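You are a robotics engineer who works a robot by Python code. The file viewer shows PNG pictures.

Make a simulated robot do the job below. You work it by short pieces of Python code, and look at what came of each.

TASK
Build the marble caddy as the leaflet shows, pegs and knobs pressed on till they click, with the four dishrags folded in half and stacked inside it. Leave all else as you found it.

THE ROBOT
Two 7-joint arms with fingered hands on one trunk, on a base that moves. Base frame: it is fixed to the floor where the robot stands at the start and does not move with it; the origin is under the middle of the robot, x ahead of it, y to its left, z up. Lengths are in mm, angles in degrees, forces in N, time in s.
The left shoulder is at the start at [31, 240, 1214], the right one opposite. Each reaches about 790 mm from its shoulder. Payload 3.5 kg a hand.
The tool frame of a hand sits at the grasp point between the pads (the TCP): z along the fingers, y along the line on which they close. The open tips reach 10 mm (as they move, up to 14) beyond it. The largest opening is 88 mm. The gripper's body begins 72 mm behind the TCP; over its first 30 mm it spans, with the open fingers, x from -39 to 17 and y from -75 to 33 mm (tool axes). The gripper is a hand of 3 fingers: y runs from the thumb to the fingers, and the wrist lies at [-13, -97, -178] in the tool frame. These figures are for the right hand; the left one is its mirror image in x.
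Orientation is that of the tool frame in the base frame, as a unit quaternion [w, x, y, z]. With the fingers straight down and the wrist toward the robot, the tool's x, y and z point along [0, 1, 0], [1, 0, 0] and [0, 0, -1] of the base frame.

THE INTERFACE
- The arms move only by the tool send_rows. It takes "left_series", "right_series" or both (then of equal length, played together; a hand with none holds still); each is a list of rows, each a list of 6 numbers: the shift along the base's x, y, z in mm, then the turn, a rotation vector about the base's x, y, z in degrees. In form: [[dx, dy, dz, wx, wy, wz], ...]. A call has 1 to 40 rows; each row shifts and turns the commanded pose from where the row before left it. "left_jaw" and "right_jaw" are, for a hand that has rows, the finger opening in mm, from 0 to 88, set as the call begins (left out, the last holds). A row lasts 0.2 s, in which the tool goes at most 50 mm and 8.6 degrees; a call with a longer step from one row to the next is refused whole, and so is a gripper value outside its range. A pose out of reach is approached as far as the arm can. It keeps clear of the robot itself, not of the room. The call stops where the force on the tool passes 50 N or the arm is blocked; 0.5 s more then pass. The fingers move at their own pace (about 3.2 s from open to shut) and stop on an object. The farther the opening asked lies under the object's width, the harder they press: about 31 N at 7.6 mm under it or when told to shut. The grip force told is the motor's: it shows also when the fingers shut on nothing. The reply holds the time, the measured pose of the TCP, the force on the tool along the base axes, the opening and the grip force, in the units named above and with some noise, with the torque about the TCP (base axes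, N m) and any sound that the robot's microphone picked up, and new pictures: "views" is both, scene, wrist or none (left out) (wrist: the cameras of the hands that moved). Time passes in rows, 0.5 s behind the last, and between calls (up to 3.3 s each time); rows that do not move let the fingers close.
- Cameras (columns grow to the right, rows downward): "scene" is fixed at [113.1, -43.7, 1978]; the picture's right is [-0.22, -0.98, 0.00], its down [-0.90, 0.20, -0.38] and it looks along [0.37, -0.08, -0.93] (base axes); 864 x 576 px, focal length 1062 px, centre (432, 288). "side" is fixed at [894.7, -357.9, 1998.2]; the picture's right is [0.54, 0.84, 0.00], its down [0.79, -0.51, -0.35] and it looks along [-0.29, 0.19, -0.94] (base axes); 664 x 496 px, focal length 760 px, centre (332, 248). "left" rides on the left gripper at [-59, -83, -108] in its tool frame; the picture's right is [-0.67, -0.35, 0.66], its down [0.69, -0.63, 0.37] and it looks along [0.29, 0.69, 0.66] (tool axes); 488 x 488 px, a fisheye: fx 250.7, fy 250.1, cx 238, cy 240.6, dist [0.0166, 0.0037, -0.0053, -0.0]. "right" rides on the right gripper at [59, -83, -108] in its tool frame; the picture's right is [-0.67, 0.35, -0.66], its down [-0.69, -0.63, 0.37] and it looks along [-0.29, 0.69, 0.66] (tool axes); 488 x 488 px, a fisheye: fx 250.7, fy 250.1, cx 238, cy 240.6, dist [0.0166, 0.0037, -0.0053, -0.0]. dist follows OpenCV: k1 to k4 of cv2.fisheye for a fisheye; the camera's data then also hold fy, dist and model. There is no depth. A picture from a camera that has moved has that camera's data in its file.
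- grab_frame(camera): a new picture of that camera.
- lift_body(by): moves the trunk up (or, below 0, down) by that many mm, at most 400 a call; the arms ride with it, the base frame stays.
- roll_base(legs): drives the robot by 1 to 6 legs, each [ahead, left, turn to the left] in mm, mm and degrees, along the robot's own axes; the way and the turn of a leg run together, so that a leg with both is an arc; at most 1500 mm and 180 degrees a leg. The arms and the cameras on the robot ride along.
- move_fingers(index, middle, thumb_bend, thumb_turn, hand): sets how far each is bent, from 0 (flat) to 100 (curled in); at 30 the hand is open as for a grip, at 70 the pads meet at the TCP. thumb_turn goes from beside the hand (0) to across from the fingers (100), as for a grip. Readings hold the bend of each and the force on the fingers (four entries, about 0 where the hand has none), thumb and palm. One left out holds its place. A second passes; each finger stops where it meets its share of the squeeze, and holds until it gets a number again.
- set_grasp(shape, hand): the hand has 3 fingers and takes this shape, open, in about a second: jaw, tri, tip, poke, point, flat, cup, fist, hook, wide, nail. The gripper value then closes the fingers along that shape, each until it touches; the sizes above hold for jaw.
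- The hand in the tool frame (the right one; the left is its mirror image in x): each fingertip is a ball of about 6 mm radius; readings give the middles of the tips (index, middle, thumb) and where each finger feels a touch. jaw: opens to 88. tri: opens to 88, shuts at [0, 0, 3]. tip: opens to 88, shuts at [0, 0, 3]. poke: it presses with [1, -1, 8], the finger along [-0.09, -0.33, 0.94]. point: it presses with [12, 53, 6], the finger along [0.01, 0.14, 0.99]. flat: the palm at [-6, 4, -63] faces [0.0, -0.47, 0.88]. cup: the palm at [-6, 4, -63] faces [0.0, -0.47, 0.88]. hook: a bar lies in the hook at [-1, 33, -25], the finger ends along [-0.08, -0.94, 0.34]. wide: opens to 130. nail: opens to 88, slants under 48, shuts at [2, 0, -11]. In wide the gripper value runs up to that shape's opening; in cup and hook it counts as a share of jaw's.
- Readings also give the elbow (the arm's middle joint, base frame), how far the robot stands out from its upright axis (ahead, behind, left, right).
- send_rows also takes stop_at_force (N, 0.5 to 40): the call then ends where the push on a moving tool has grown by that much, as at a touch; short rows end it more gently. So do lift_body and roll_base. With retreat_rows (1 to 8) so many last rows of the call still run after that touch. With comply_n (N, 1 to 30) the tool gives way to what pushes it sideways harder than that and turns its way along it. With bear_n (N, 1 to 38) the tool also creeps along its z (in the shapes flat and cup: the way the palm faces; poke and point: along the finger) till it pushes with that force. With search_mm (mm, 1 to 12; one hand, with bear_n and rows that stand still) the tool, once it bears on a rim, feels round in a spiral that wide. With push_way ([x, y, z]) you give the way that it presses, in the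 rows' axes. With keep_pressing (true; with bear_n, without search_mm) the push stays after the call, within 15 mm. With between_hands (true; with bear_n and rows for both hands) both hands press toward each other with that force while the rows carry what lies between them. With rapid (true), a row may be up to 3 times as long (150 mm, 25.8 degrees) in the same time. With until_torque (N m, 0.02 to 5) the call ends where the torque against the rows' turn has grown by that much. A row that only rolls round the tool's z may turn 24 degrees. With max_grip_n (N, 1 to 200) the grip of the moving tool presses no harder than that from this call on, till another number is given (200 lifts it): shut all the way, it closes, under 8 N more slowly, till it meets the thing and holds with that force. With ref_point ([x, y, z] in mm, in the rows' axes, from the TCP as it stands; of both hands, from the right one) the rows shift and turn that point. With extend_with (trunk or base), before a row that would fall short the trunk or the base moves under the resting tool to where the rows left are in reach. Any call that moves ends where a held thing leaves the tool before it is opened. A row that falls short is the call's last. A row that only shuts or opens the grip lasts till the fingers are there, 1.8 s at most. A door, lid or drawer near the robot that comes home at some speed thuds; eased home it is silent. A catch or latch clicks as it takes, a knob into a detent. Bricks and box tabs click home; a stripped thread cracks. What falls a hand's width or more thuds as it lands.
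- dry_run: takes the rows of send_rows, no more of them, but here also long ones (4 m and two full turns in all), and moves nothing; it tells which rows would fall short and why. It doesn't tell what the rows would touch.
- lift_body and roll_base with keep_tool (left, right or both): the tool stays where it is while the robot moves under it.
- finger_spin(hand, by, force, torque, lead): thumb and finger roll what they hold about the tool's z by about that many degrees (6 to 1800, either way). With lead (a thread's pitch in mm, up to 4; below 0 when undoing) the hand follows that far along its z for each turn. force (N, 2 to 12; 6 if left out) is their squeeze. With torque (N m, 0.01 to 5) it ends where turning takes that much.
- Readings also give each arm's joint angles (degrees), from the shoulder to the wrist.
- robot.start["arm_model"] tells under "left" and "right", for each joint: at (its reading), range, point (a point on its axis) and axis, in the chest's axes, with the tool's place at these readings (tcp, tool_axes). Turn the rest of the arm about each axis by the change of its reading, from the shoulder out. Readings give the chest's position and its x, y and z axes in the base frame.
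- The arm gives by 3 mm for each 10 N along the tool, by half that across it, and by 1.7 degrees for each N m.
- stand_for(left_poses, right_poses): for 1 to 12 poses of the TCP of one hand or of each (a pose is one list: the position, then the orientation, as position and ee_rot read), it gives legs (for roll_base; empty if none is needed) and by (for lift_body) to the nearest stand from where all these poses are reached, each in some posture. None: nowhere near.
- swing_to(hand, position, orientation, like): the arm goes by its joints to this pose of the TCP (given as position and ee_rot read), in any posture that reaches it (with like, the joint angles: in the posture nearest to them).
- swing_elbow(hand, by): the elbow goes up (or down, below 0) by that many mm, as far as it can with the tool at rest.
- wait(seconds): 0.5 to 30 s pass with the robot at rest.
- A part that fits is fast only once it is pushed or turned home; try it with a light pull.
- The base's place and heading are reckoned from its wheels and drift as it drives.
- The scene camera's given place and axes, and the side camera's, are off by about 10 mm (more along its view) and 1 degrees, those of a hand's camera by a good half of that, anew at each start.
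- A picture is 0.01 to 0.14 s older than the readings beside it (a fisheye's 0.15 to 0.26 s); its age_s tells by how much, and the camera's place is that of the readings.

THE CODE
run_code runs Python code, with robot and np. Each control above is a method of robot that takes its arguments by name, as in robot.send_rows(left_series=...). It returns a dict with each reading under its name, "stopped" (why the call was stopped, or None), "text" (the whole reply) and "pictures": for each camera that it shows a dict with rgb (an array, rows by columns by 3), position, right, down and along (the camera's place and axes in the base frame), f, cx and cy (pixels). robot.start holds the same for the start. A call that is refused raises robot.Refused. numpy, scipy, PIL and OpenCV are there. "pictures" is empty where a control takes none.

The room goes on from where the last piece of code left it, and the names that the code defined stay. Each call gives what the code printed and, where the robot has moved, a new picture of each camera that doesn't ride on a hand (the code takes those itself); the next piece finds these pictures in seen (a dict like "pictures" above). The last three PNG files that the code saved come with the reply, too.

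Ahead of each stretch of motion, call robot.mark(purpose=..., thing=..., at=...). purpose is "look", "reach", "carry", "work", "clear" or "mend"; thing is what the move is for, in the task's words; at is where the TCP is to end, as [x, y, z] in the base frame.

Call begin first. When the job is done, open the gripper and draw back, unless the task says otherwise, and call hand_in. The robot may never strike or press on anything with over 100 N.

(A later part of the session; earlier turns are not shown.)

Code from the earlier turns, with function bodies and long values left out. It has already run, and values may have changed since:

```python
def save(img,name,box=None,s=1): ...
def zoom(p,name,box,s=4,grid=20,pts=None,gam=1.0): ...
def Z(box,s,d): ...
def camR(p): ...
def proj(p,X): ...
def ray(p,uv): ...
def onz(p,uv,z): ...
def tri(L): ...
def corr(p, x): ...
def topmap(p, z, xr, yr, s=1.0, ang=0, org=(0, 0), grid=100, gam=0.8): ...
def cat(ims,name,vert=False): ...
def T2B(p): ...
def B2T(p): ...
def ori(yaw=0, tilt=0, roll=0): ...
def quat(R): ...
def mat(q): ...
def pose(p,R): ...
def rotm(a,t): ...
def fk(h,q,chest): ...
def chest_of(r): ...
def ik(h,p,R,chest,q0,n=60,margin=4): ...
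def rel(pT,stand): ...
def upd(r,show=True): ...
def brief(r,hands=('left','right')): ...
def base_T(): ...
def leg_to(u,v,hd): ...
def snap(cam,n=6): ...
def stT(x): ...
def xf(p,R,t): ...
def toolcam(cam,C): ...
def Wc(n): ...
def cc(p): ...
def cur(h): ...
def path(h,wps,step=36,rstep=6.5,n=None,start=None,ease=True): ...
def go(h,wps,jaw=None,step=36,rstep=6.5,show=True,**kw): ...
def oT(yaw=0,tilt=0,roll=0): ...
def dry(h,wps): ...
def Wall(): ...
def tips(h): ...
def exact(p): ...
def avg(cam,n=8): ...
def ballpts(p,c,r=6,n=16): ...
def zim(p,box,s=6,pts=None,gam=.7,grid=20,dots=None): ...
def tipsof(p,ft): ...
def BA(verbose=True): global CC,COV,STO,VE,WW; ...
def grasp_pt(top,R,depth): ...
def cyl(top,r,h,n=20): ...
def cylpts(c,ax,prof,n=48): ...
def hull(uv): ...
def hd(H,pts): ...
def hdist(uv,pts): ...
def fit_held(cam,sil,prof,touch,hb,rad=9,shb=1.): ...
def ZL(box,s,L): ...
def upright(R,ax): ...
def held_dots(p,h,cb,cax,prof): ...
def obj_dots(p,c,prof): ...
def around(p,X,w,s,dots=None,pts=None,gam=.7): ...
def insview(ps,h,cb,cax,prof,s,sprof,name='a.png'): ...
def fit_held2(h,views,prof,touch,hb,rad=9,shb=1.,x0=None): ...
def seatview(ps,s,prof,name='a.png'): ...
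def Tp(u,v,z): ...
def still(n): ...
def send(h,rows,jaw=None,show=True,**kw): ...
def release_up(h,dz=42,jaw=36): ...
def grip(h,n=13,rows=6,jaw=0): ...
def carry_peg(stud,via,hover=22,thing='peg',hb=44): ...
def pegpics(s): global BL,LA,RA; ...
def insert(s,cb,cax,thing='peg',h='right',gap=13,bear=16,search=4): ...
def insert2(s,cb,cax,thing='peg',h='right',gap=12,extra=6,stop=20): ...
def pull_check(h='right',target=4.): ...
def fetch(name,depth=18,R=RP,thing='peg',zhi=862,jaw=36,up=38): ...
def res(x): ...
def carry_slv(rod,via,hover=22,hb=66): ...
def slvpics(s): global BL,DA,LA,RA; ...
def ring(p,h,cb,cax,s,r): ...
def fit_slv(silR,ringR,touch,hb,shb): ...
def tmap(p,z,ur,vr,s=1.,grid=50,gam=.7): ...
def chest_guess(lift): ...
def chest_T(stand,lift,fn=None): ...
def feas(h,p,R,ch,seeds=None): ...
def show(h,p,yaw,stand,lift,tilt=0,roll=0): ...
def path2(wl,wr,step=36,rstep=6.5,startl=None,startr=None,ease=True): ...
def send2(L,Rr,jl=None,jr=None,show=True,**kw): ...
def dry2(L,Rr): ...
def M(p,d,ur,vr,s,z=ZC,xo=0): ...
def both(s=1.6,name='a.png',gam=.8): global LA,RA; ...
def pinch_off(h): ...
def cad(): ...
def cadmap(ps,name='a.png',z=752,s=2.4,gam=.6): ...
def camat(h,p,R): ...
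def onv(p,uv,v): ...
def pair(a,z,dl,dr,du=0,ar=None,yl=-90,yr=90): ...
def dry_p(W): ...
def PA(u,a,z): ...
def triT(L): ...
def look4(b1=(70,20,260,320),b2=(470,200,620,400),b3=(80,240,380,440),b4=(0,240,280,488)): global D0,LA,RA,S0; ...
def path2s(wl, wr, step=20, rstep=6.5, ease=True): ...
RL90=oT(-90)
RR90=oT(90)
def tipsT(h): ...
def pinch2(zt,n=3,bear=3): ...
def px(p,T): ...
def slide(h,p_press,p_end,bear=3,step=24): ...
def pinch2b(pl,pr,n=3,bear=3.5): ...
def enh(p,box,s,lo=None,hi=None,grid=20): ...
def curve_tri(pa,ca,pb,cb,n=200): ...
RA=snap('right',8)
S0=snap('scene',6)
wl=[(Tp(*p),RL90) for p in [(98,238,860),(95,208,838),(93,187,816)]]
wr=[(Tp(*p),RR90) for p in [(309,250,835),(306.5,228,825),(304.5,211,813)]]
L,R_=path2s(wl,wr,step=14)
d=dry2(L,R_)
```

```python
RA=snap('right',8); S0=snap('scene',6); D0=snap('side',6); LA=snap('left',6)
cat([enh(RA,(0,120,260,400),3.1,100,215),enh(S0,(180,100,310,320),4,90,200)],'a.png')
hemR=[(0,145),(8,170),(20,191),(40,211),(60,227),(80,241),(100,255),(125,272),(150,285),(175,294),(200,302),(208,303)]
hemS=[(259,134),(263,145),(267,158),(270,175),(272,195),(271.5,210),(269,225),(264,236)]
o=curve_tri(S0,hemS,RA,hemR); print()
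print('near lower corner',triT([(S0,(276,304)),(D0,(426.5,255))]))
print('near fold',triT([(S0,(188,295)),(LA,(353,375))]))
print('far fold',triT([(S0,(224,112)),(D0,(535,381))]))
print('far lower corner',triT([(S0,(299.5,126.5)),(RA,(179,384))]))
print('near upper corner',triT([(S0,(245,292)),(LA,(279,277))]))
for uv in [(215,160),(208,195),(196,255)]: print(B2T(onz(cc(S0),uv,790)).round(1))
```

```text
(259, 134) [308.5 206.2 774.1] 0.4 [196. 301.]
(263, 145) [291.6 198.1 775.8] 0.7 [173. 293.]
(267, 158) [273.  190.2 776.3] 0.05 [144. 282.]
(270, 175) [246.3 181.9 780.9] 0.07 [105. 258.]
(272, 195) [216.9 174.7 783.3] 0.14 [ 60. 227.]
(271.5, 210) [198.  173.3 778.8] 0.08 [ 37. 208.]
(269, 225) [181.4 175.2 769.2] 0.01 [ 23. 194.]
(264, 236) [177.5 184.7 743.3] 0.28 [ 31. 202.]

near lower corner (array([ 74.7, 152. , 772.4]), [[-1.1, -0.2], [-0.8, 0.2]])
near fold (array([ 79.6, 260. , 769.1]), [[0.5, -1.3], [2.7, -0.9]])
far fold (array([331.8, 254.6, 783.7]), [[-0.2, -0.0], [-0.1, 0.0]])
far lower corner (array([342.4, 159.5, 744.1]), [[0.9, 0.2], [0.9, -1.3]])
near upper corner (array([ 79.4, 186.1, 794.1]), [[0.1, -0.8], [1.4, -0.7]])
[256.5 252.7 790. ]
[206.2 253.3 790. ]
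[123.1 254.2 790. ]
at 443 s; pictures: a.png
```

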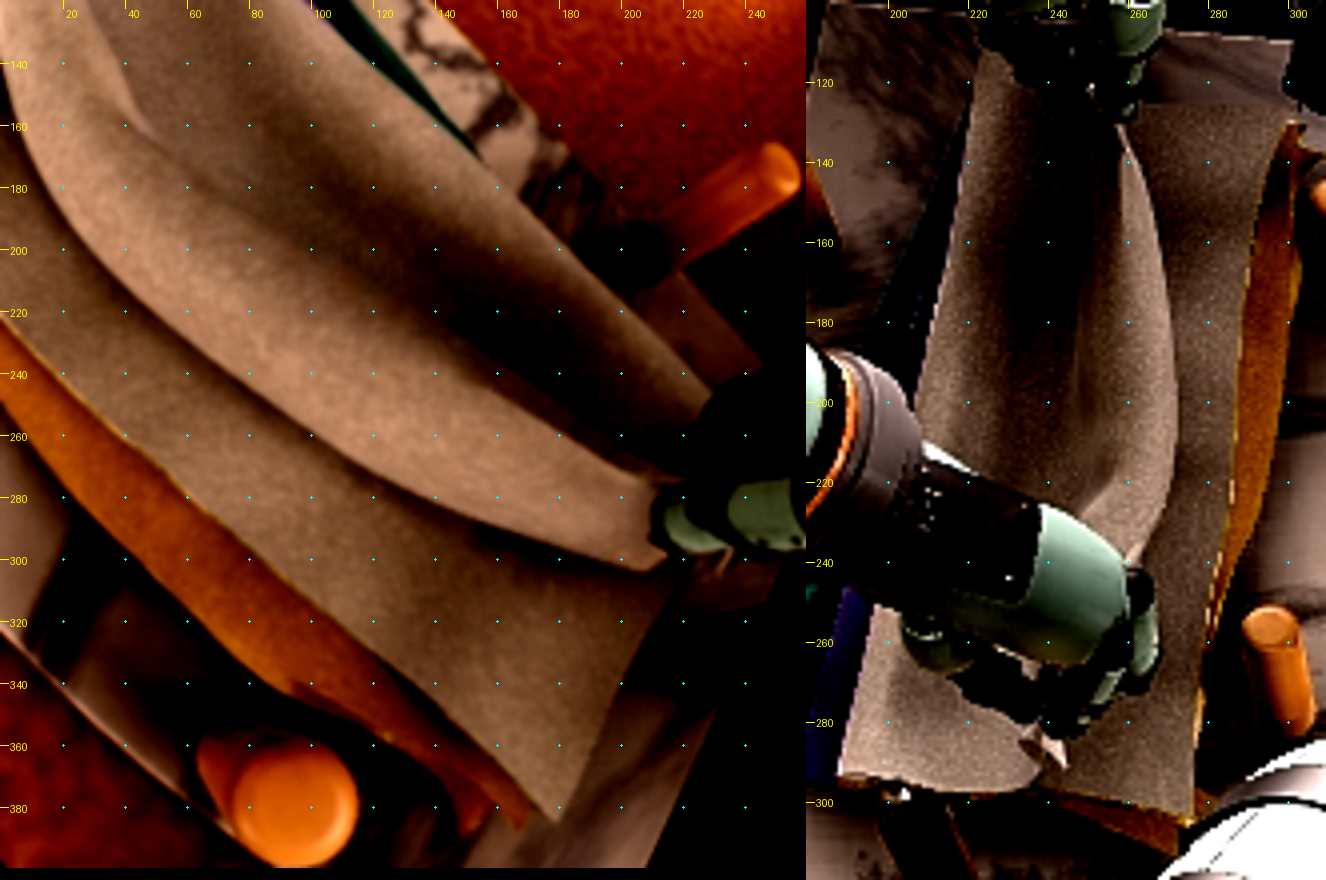

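```python
hemD=[(458.5,257),(455.5,264),(454.3,272),(454.5,285),(456.5,302),(460,315),(464,322)]
hemS2=[(259,134),(263,145),(267,158),(270,175),(272,195),(271.5,210),(269,225),(264,236),(258,243)]
o=curve_tri(D0,hemD,S0,hemS2); print()
o=curve_tri(D0,hemD,RA,[(3,100),(0,120)]+hemR); print()
print('dimple',triT([(S0,(247,222)),(D0,(470,301)),(LA,(202,355)),(RA,(44,162))]))
foldD=[(488,248),(492,262),(499,283),(507,303),(514,322),(521,342)]
foldS=[(220,122),(217.5,145),(215,160),(208,195),(196,255),(188,293)]
foldL=[(135,458),(160,450),(200,440),(240,427),(280,411),(320,393),(353,375)]
o=curve_tri(D0,foldD,LA,foldL); print()
lowD=[(427,256),(432,270),(437,283),(441,297)]
lowS=[(299,127),(293,150),(289,175),(287,200),(284,225),(280,250),(277,280),(276,304)]
o=curve_tri(D0,lowD,S0,lowS)
cat([enh(D0,(410,230,550,400),5.3,120,250),enh(LA,(100,250,380,480),3.6,100,215)],'a.png')
```

```text
(458.5, 257) [159.8 146.4 996.4] 0.11 [265. 151.]
(455.5, 264) [159.7 146.9 965.3] 0.01 [268. 166.]
(454.3, 272) [162.3 149.3 934.5] 0.14 [270. 177.]
(454.5, 285) [146.4 176.6 798.9] 0.01 [261. 240.]
(456.5, 302) [180.5 165.2 820.2] 0.0 [272. 208.]
(460, 315) [185.9 182.4 743.1] 0.05 [267. 230.]
(464, 322) [191.6 194.4 705. ] 0.01 [262. 238.]

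(458.5, 257) [ 88.3 209.9 757.4] 0.14 [  3. 100.]
(455.5, 264) [ 18.7 272.2 480.4] 0.17 [ 17. 186.]
(454.3, 272) [108.  198.2 740.4] 0.22 [  0. 135.]
(454.5, 285) [140.5 182.  776.8] 0.08 [  0. 138.]
(456.5, 302) [161.7 184.5 741.2] 0.08 [ 18. 188.]
(460, 315) [191.9 175.9 770.3] 0.14 [ 34. 205.]
(464, 322) [204.2 179.9 764.8] 0.32 [ 50. 219.]

dimple (array([175.7, 194.8, 784.5]), [[4.2, 0.5], [-1.0, -0.1], [0.6, 7.0], [0.1, -5.5]])
(488, 248) [ 92.1 259.2 778.1] 0.02 [333. 386.]
(492, 262) [118.2 257.3 778. ] 0.2 [297. 403.]
(499, 283) [158.2 255.1 781.6] 0.11 [248. 424.]
(507, 303) [197.2 253.6 790.4] 0.14 [203. 439.]
(514, 322) [231.9 252.2 794.8] 0.24 [173. 447.]
(521, 342) [266.9 251.5 795.5] 0.22 [153. 452.]

(427, 256) [ 84.6 148.1 797.5] 0.08 [277. 289.]
(432, 270) [104.7 153.2 776.8] 0.05 [277. 280.]
(437, 283) [129.1 154.5 776. ] 0.02 [279. 262.]
(441, 297) [146.2 160.9 742.1] 0.06 [279. 260.]
at 443 s; pictures: a.png
```

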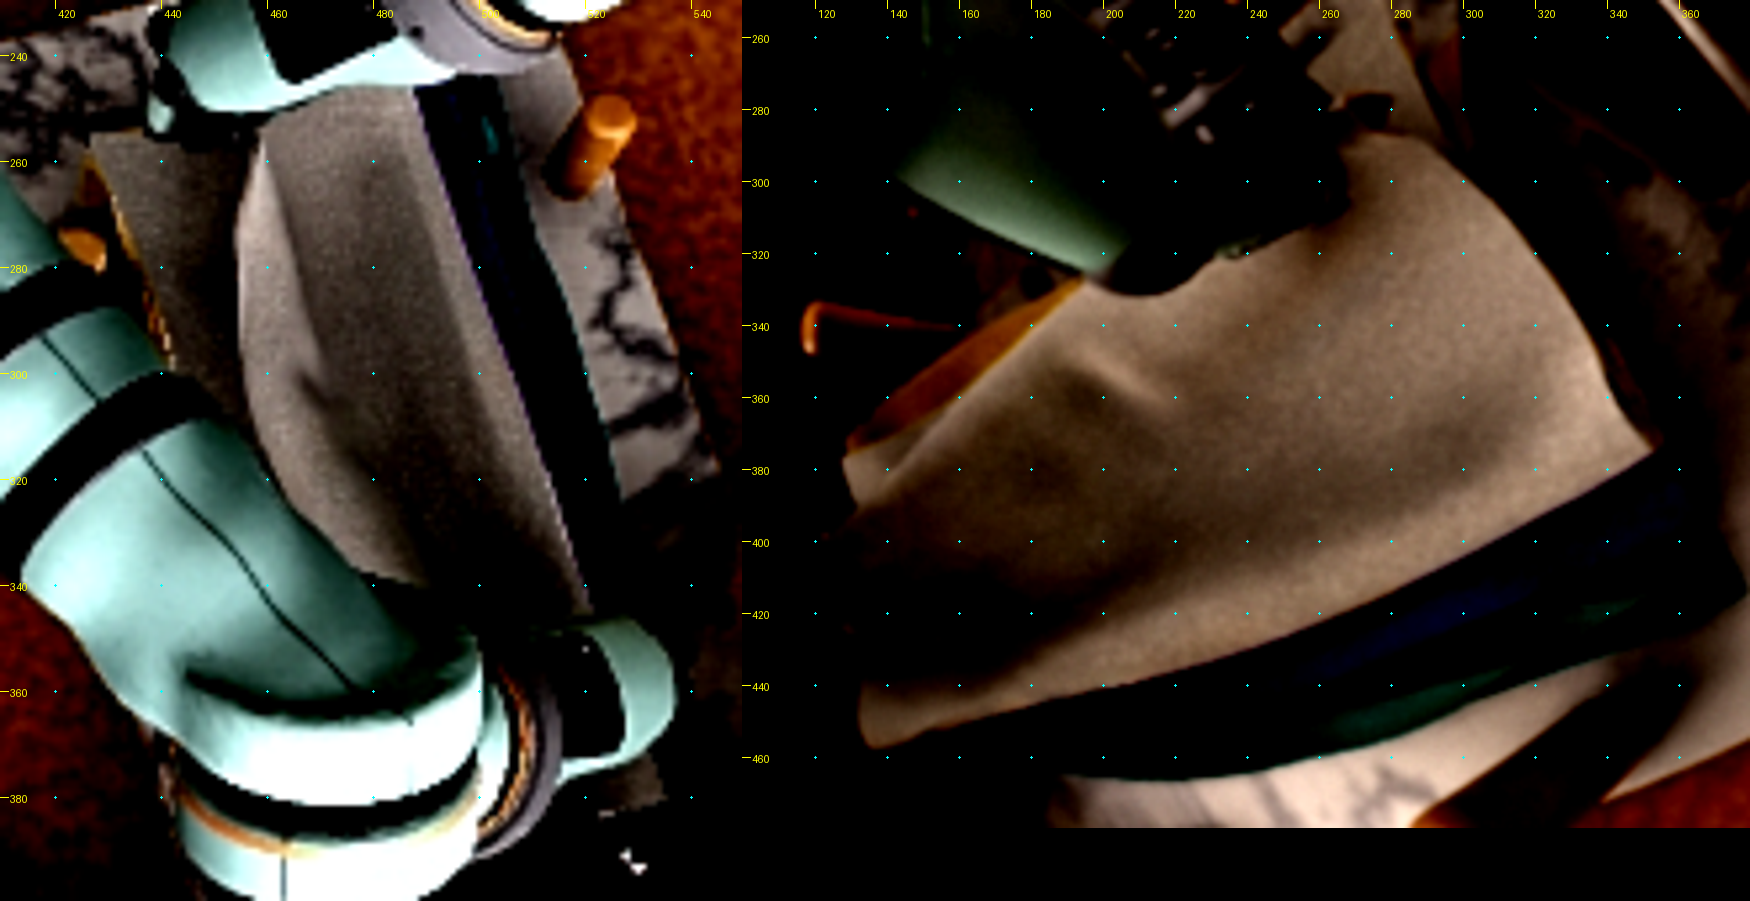

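```python
wl=[(Tp(*p),RL90) for p in [(91,175,807),(89.5,168.5,792)]]
wr=[(Tp(*p),RR90) for p in [(303.3,200,805),(302.5,194,792)]]
for a,b in zip(wl,wr): print(round(np.linalg.norm(a[0]-b[0]),1),end=' ')
L,R_=path2s(wl,wr,step=8)
print(len(L))
robot.mark(purpose='work',thing='grey dishrag (lay upper hem on lower hem)',at=Tp(89.5,168.5,792).round().tolist())
r=send2(L,R_)
look4(b1=(150,80,350,330),b2=(400,200,600,420),b3=(80,220,440,488),b4=(0,120,300,448))
```

```text
213.8 214.5 6
t 445.0 stopped: None ["left joints allow a turn about the tool's z of: [60.0, -90.0]", "right joints allow a turn about the tool's z of: [110.0, -30.0]"]
  left pos [632.5, 32.6, 792.1] T [ 89.5 168.9 792.1] F [-0.2, 1.5, -1.7] M [-0.24, 0.09, 0.05] gap 0.0 grip 14.7
  right pos [842.4, -10.1, 791.9] T [302.2 194.3 791.9] F [0.6, 0.5, 0.0] M [-0.21, 0.06, -0.24] gap 0.0 grip 14.5
  elbows [ 64. 552. 993.] [ 33.  30. 965.] q [78.2, 6.0, -74.0, 81.2, 81.5, -60.1, 14.9] [58.1, 35.1, -26.3, 60.1, 114.1, -100.8, -40.7]
at 445 s; pictures: scene, side, a.png, b.png
```

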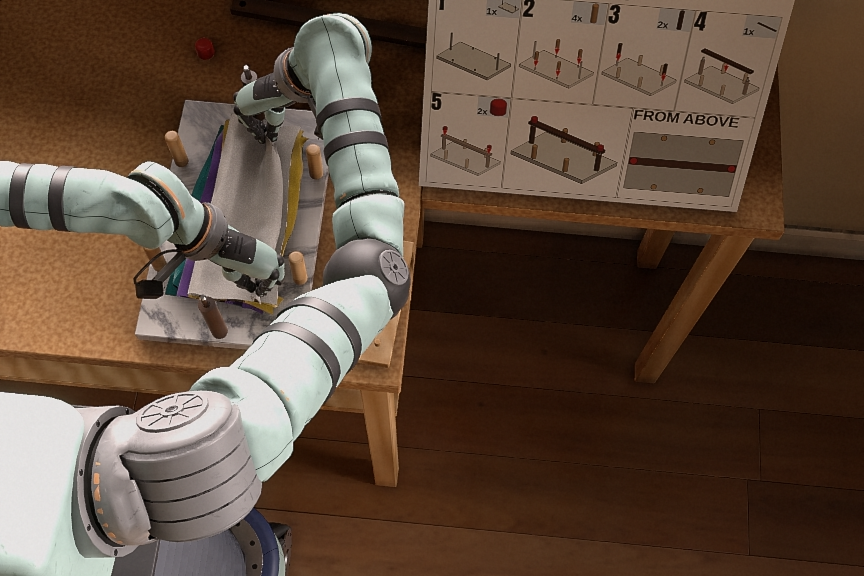

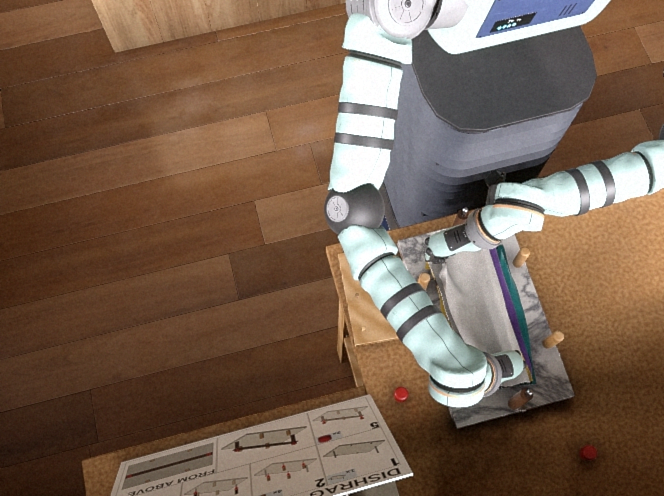

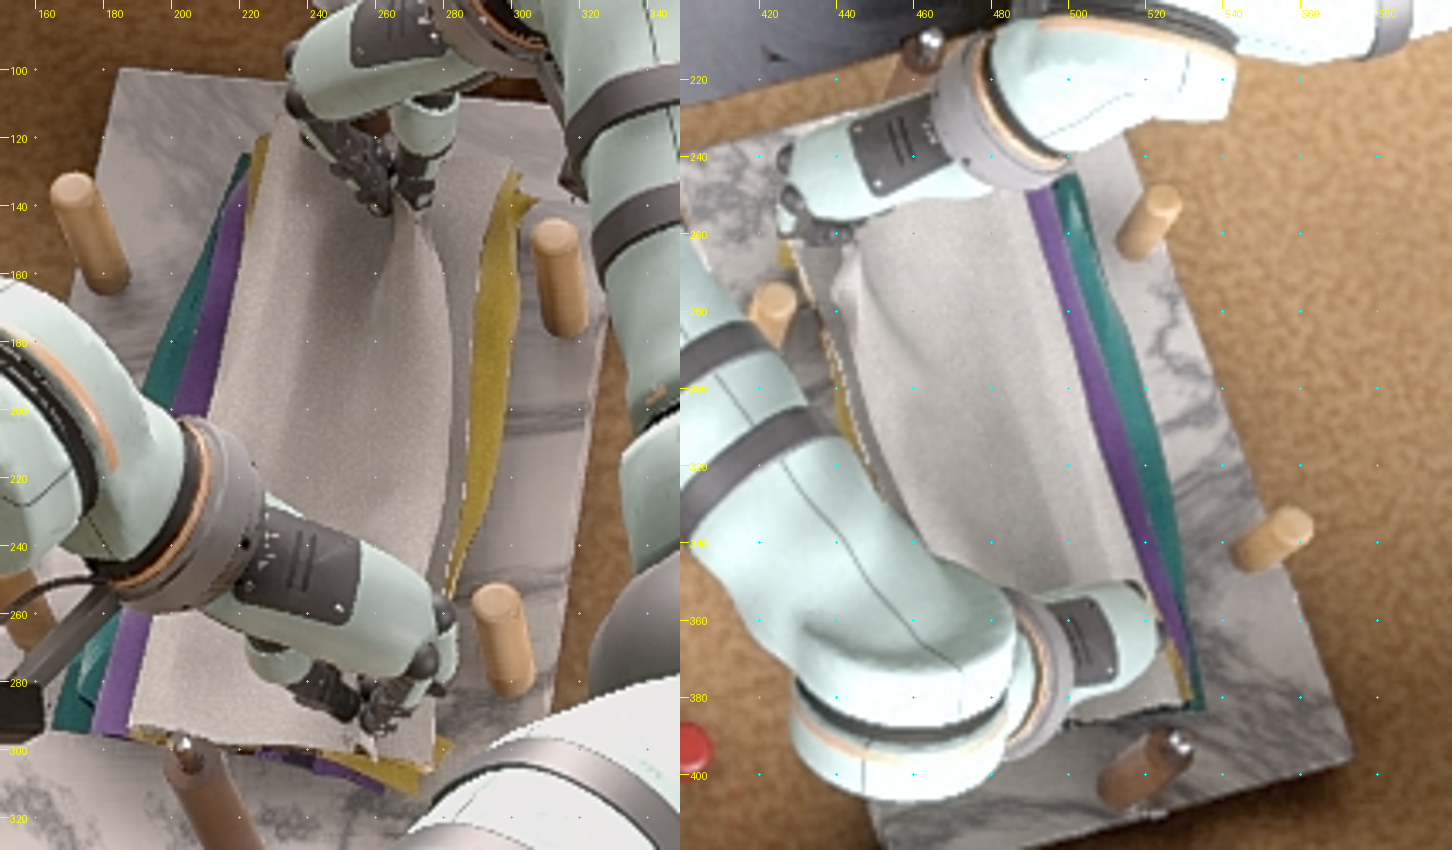

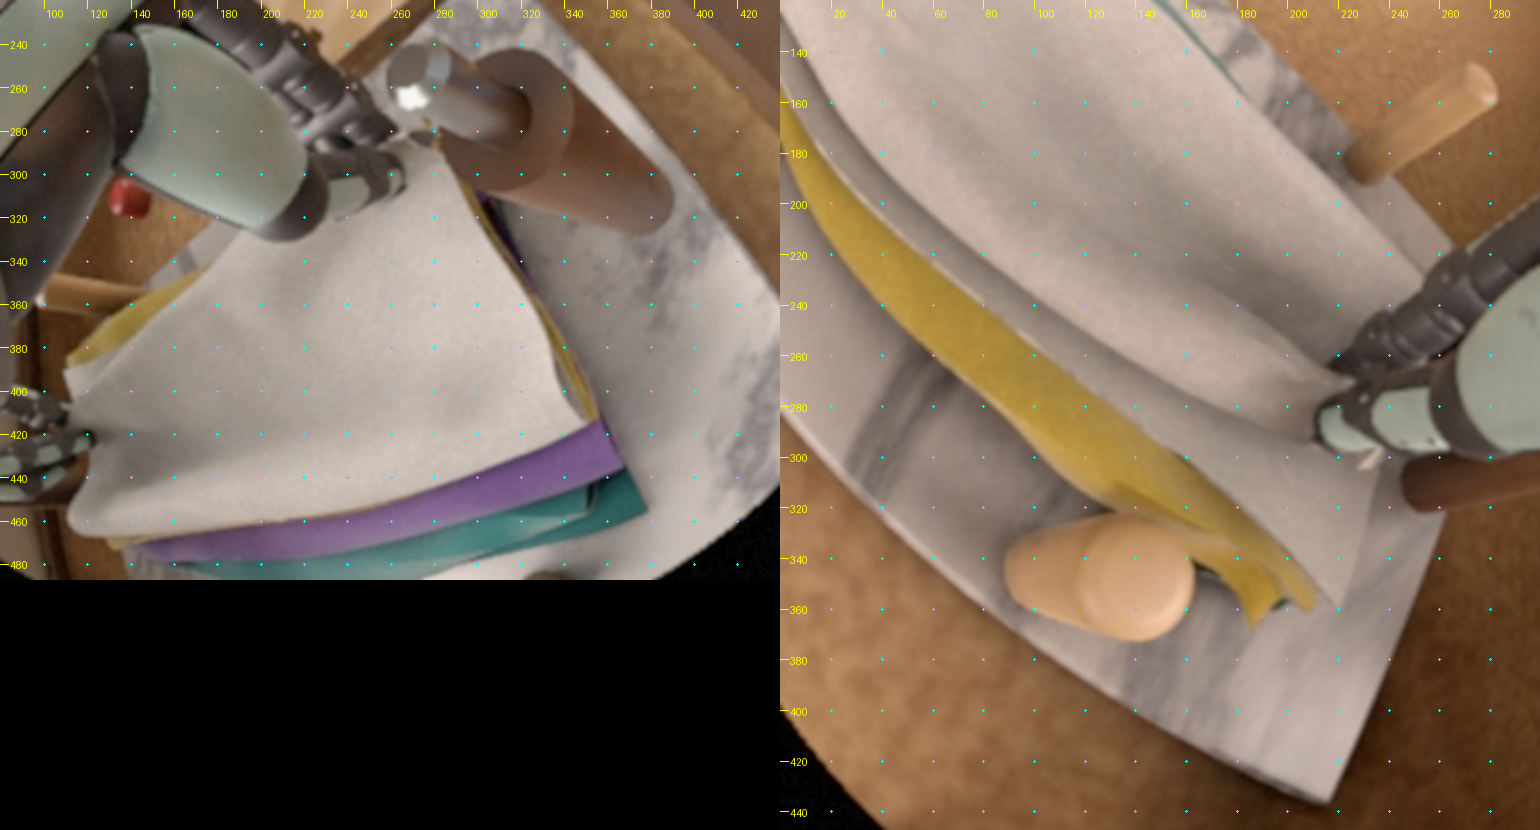

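```python
RA=snap('right',10); S0=snap('scene',8); D0=snap('side',8); LA=snap('left',6)
cat([enh(RA,(0,120,260,380),3.4,90,215),enh(RA,(160,240,260,340),8,70,215)],'a.png')
cat([enh(S0,(235,115,315,265),6.4,80,200),enh(S0,(225,255,295,325),8,80,215),enh(D0,(420,250,480,345),10,120,250)],'b.png')
```

```text
at 445 s; pictures: a.png, b.png
```

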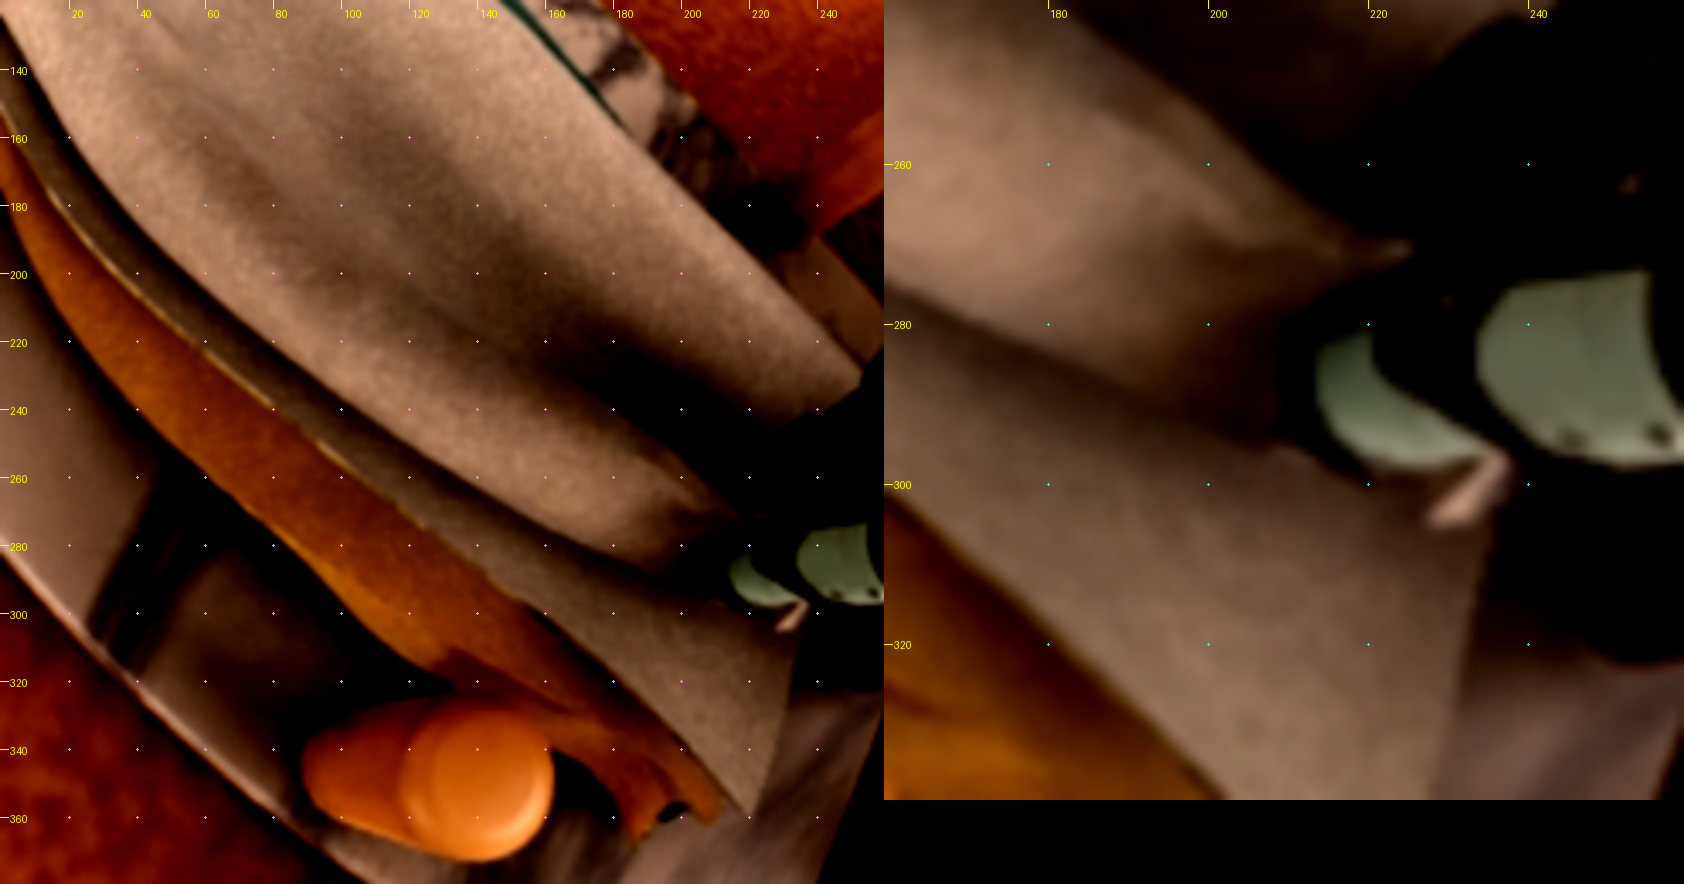

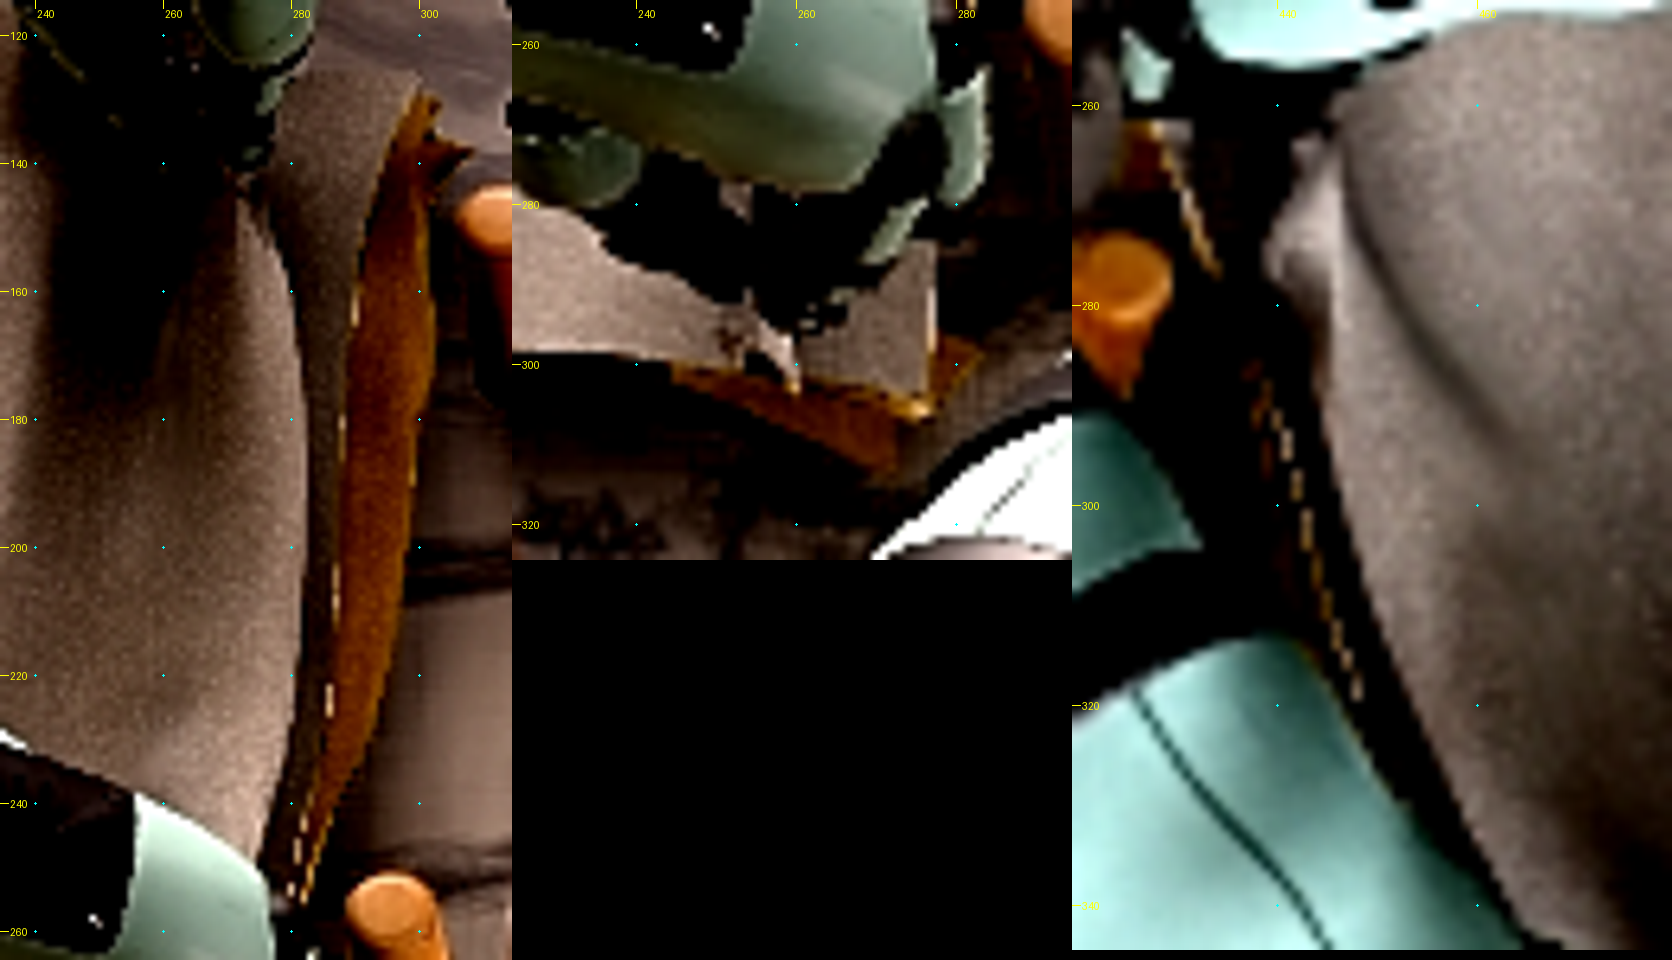

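```python
wl=[(Tp(*p),RL90) for p in [(90.5,174,812),(91,174.5,828)]]
wr=[(Tp(*p),RR90) for p in [(303,199,811),(303.7,199,826)]]
for a,b in zip(wl,wr): print(round(np.linalg.norm(a[0]-b[0]),1),end=' ')
L,R_=path2s(wl,wr,step=11)
print(len(L))
robot.mark(purpose='mend',thing='grey dishrag (free the stubbed hem)',at=Tp(91,174.5,828).round().tolist())
r=send2(L,R_)
look4(b1=(150,80,350,330),b2=(400,200,600,420),b3=(80,220,440,488),b4=(0,120,300,448))
```

```text
214.0 214.1 5
t 446.3 stopped: None ["left joints allow a turn about the tool's z of: [60.0, -100.0]", "right joints allow a turn about the tool's z of: [120.0, -40.0]"]
  left pos [635.8, 37.7, 828.1] T [ 91.  174.8 828.1] F [0.5, 1.5, -2.1] M [-0.3, 0.03, -0.04] gap 0.0 grip 15.2
  right pos [845.2, -6.1, 825.8] T [303.6 199.  825.8] F [0.7, -0.9, -0.6] M [0.05, 0.27, -0.33] gap 0.0 grip 14.9
  elbows [  75.  559. 1013.] [ 37.  24. 977.] q [81.6, 8.5, -71.9, 85.0, 86.1, -63.5, 17.2] [60.0, 37.0, -26.6, 64.0, 116.7, -103.0, -35.6]
at 446 s; pictures: scene, side, a.png, b.png
```

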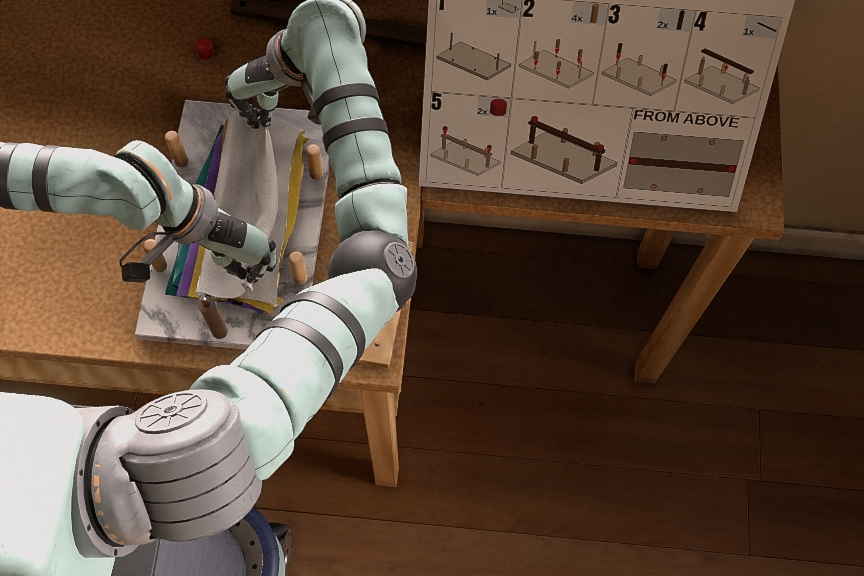

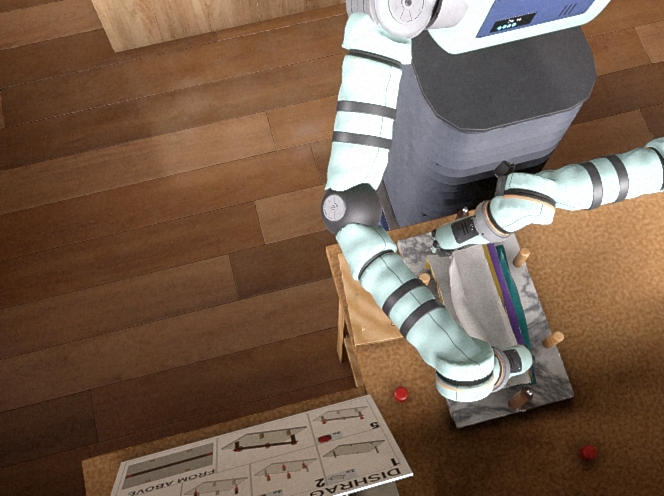

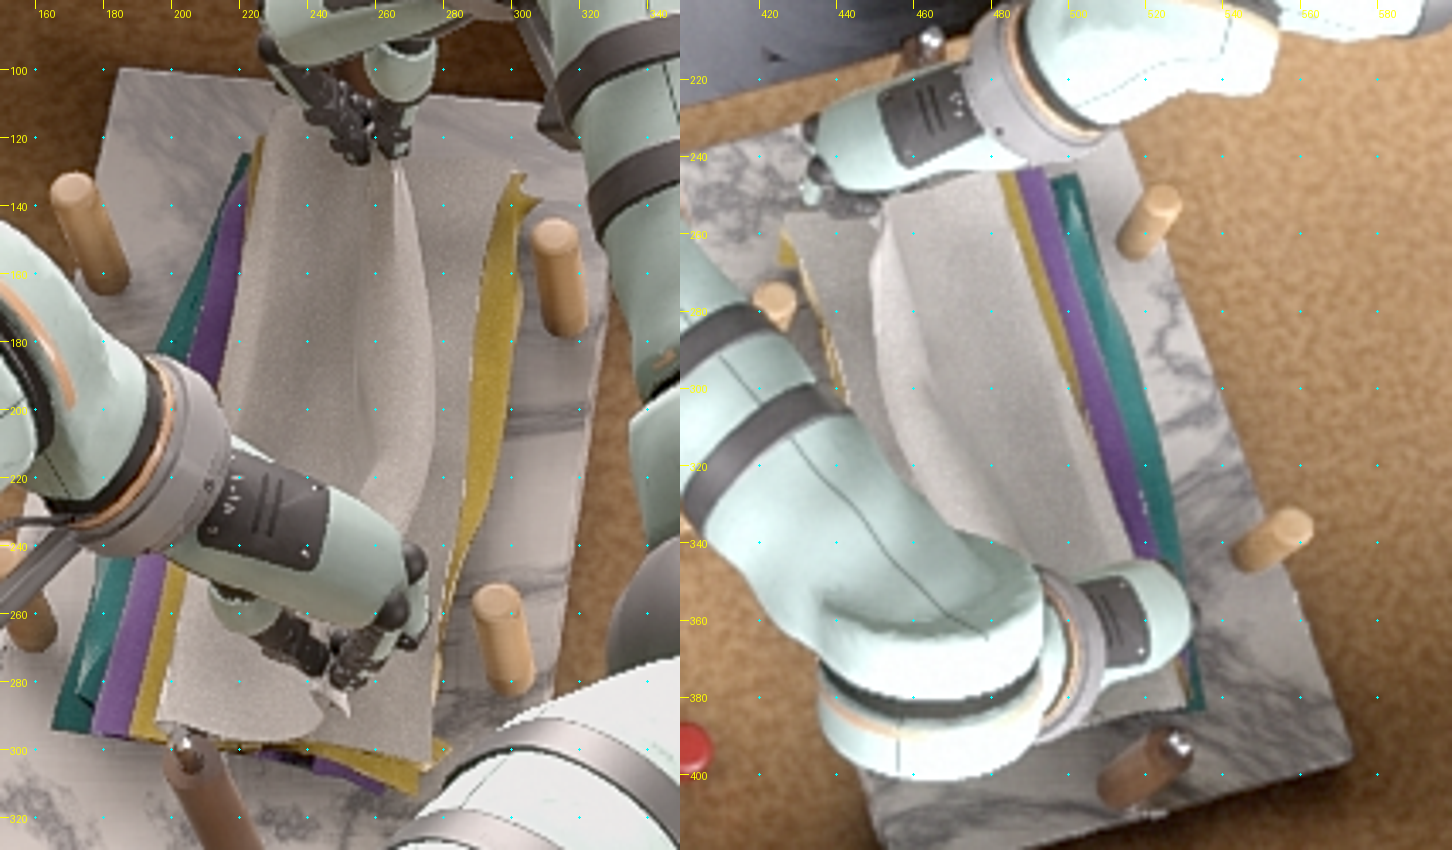

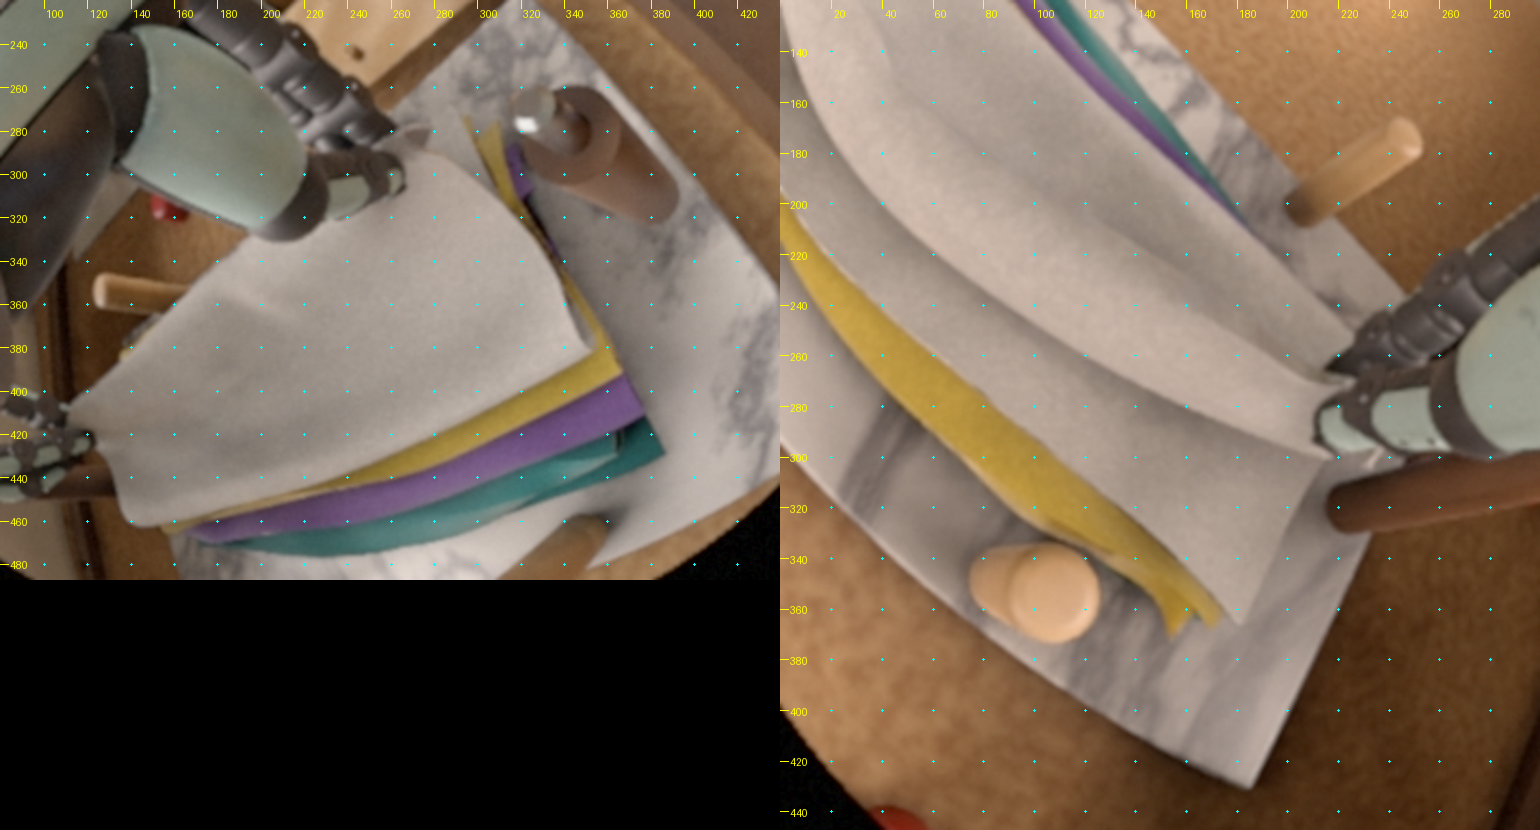

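```python
wl=[(Tp(*p),RL90) for p in [(90.3,167.5,818),(89.7,167,804),(89.5,168,792)]]
wr=[(Tp(*p),RR90) for p in [(303.5,191,817),(303.3,192,803),(303,196,793)]]
for a,b in zip(wl,wr): print(round(np.linalg.norm(a[0]-b[0]),1),end=' ')
L,R_=path2s(wl,wr,step=7)
print(len(L))
robot.mark(purpose='work',thing='grey dishrag (lay upper hem on lower hem)',at=Tp(89.5,168,792).round().tolist())
r=send2(L,R_)
look4(b1=(150,80,350,330),b2=(400,200,600,420),b3=(80,220,440,488),b4=(0,120,300,448))
```

```text
214.5 215.1 215.3 8
t 448.3 stopped: None ["left joints allow a turn about the tool's z of: [50.0, -90.0]", "right joints allow a turn about the tool's z of: [110.0, -30.0]"]
  left pos [632.2, 31.4, 791.9] T [ 89.6 167.7 791.9] F [-1.0, 1.6, -1.6] M [-0.25, -0.1, 0.09] gap 0.0 grip 14.9
  right pos [843.7, -9.5, 793.4] T [303.2 195.3 793.4] F [0.8, -0.5, 0.0] M [-0.05, 0.21, -0.14] gap 0.0 grip 15.3
  elbows [ 64. 551. 993.] [ 34.  31. 966.] q [78.3, 5.7, -73.8, 80.2, 82.8, -60.1, 13.5] [58.5, 35.0, -26.5, 60.0, 114.1, -101.1, -40.9]
at 448 s; pictures: scene, side, a.png, b.png
```

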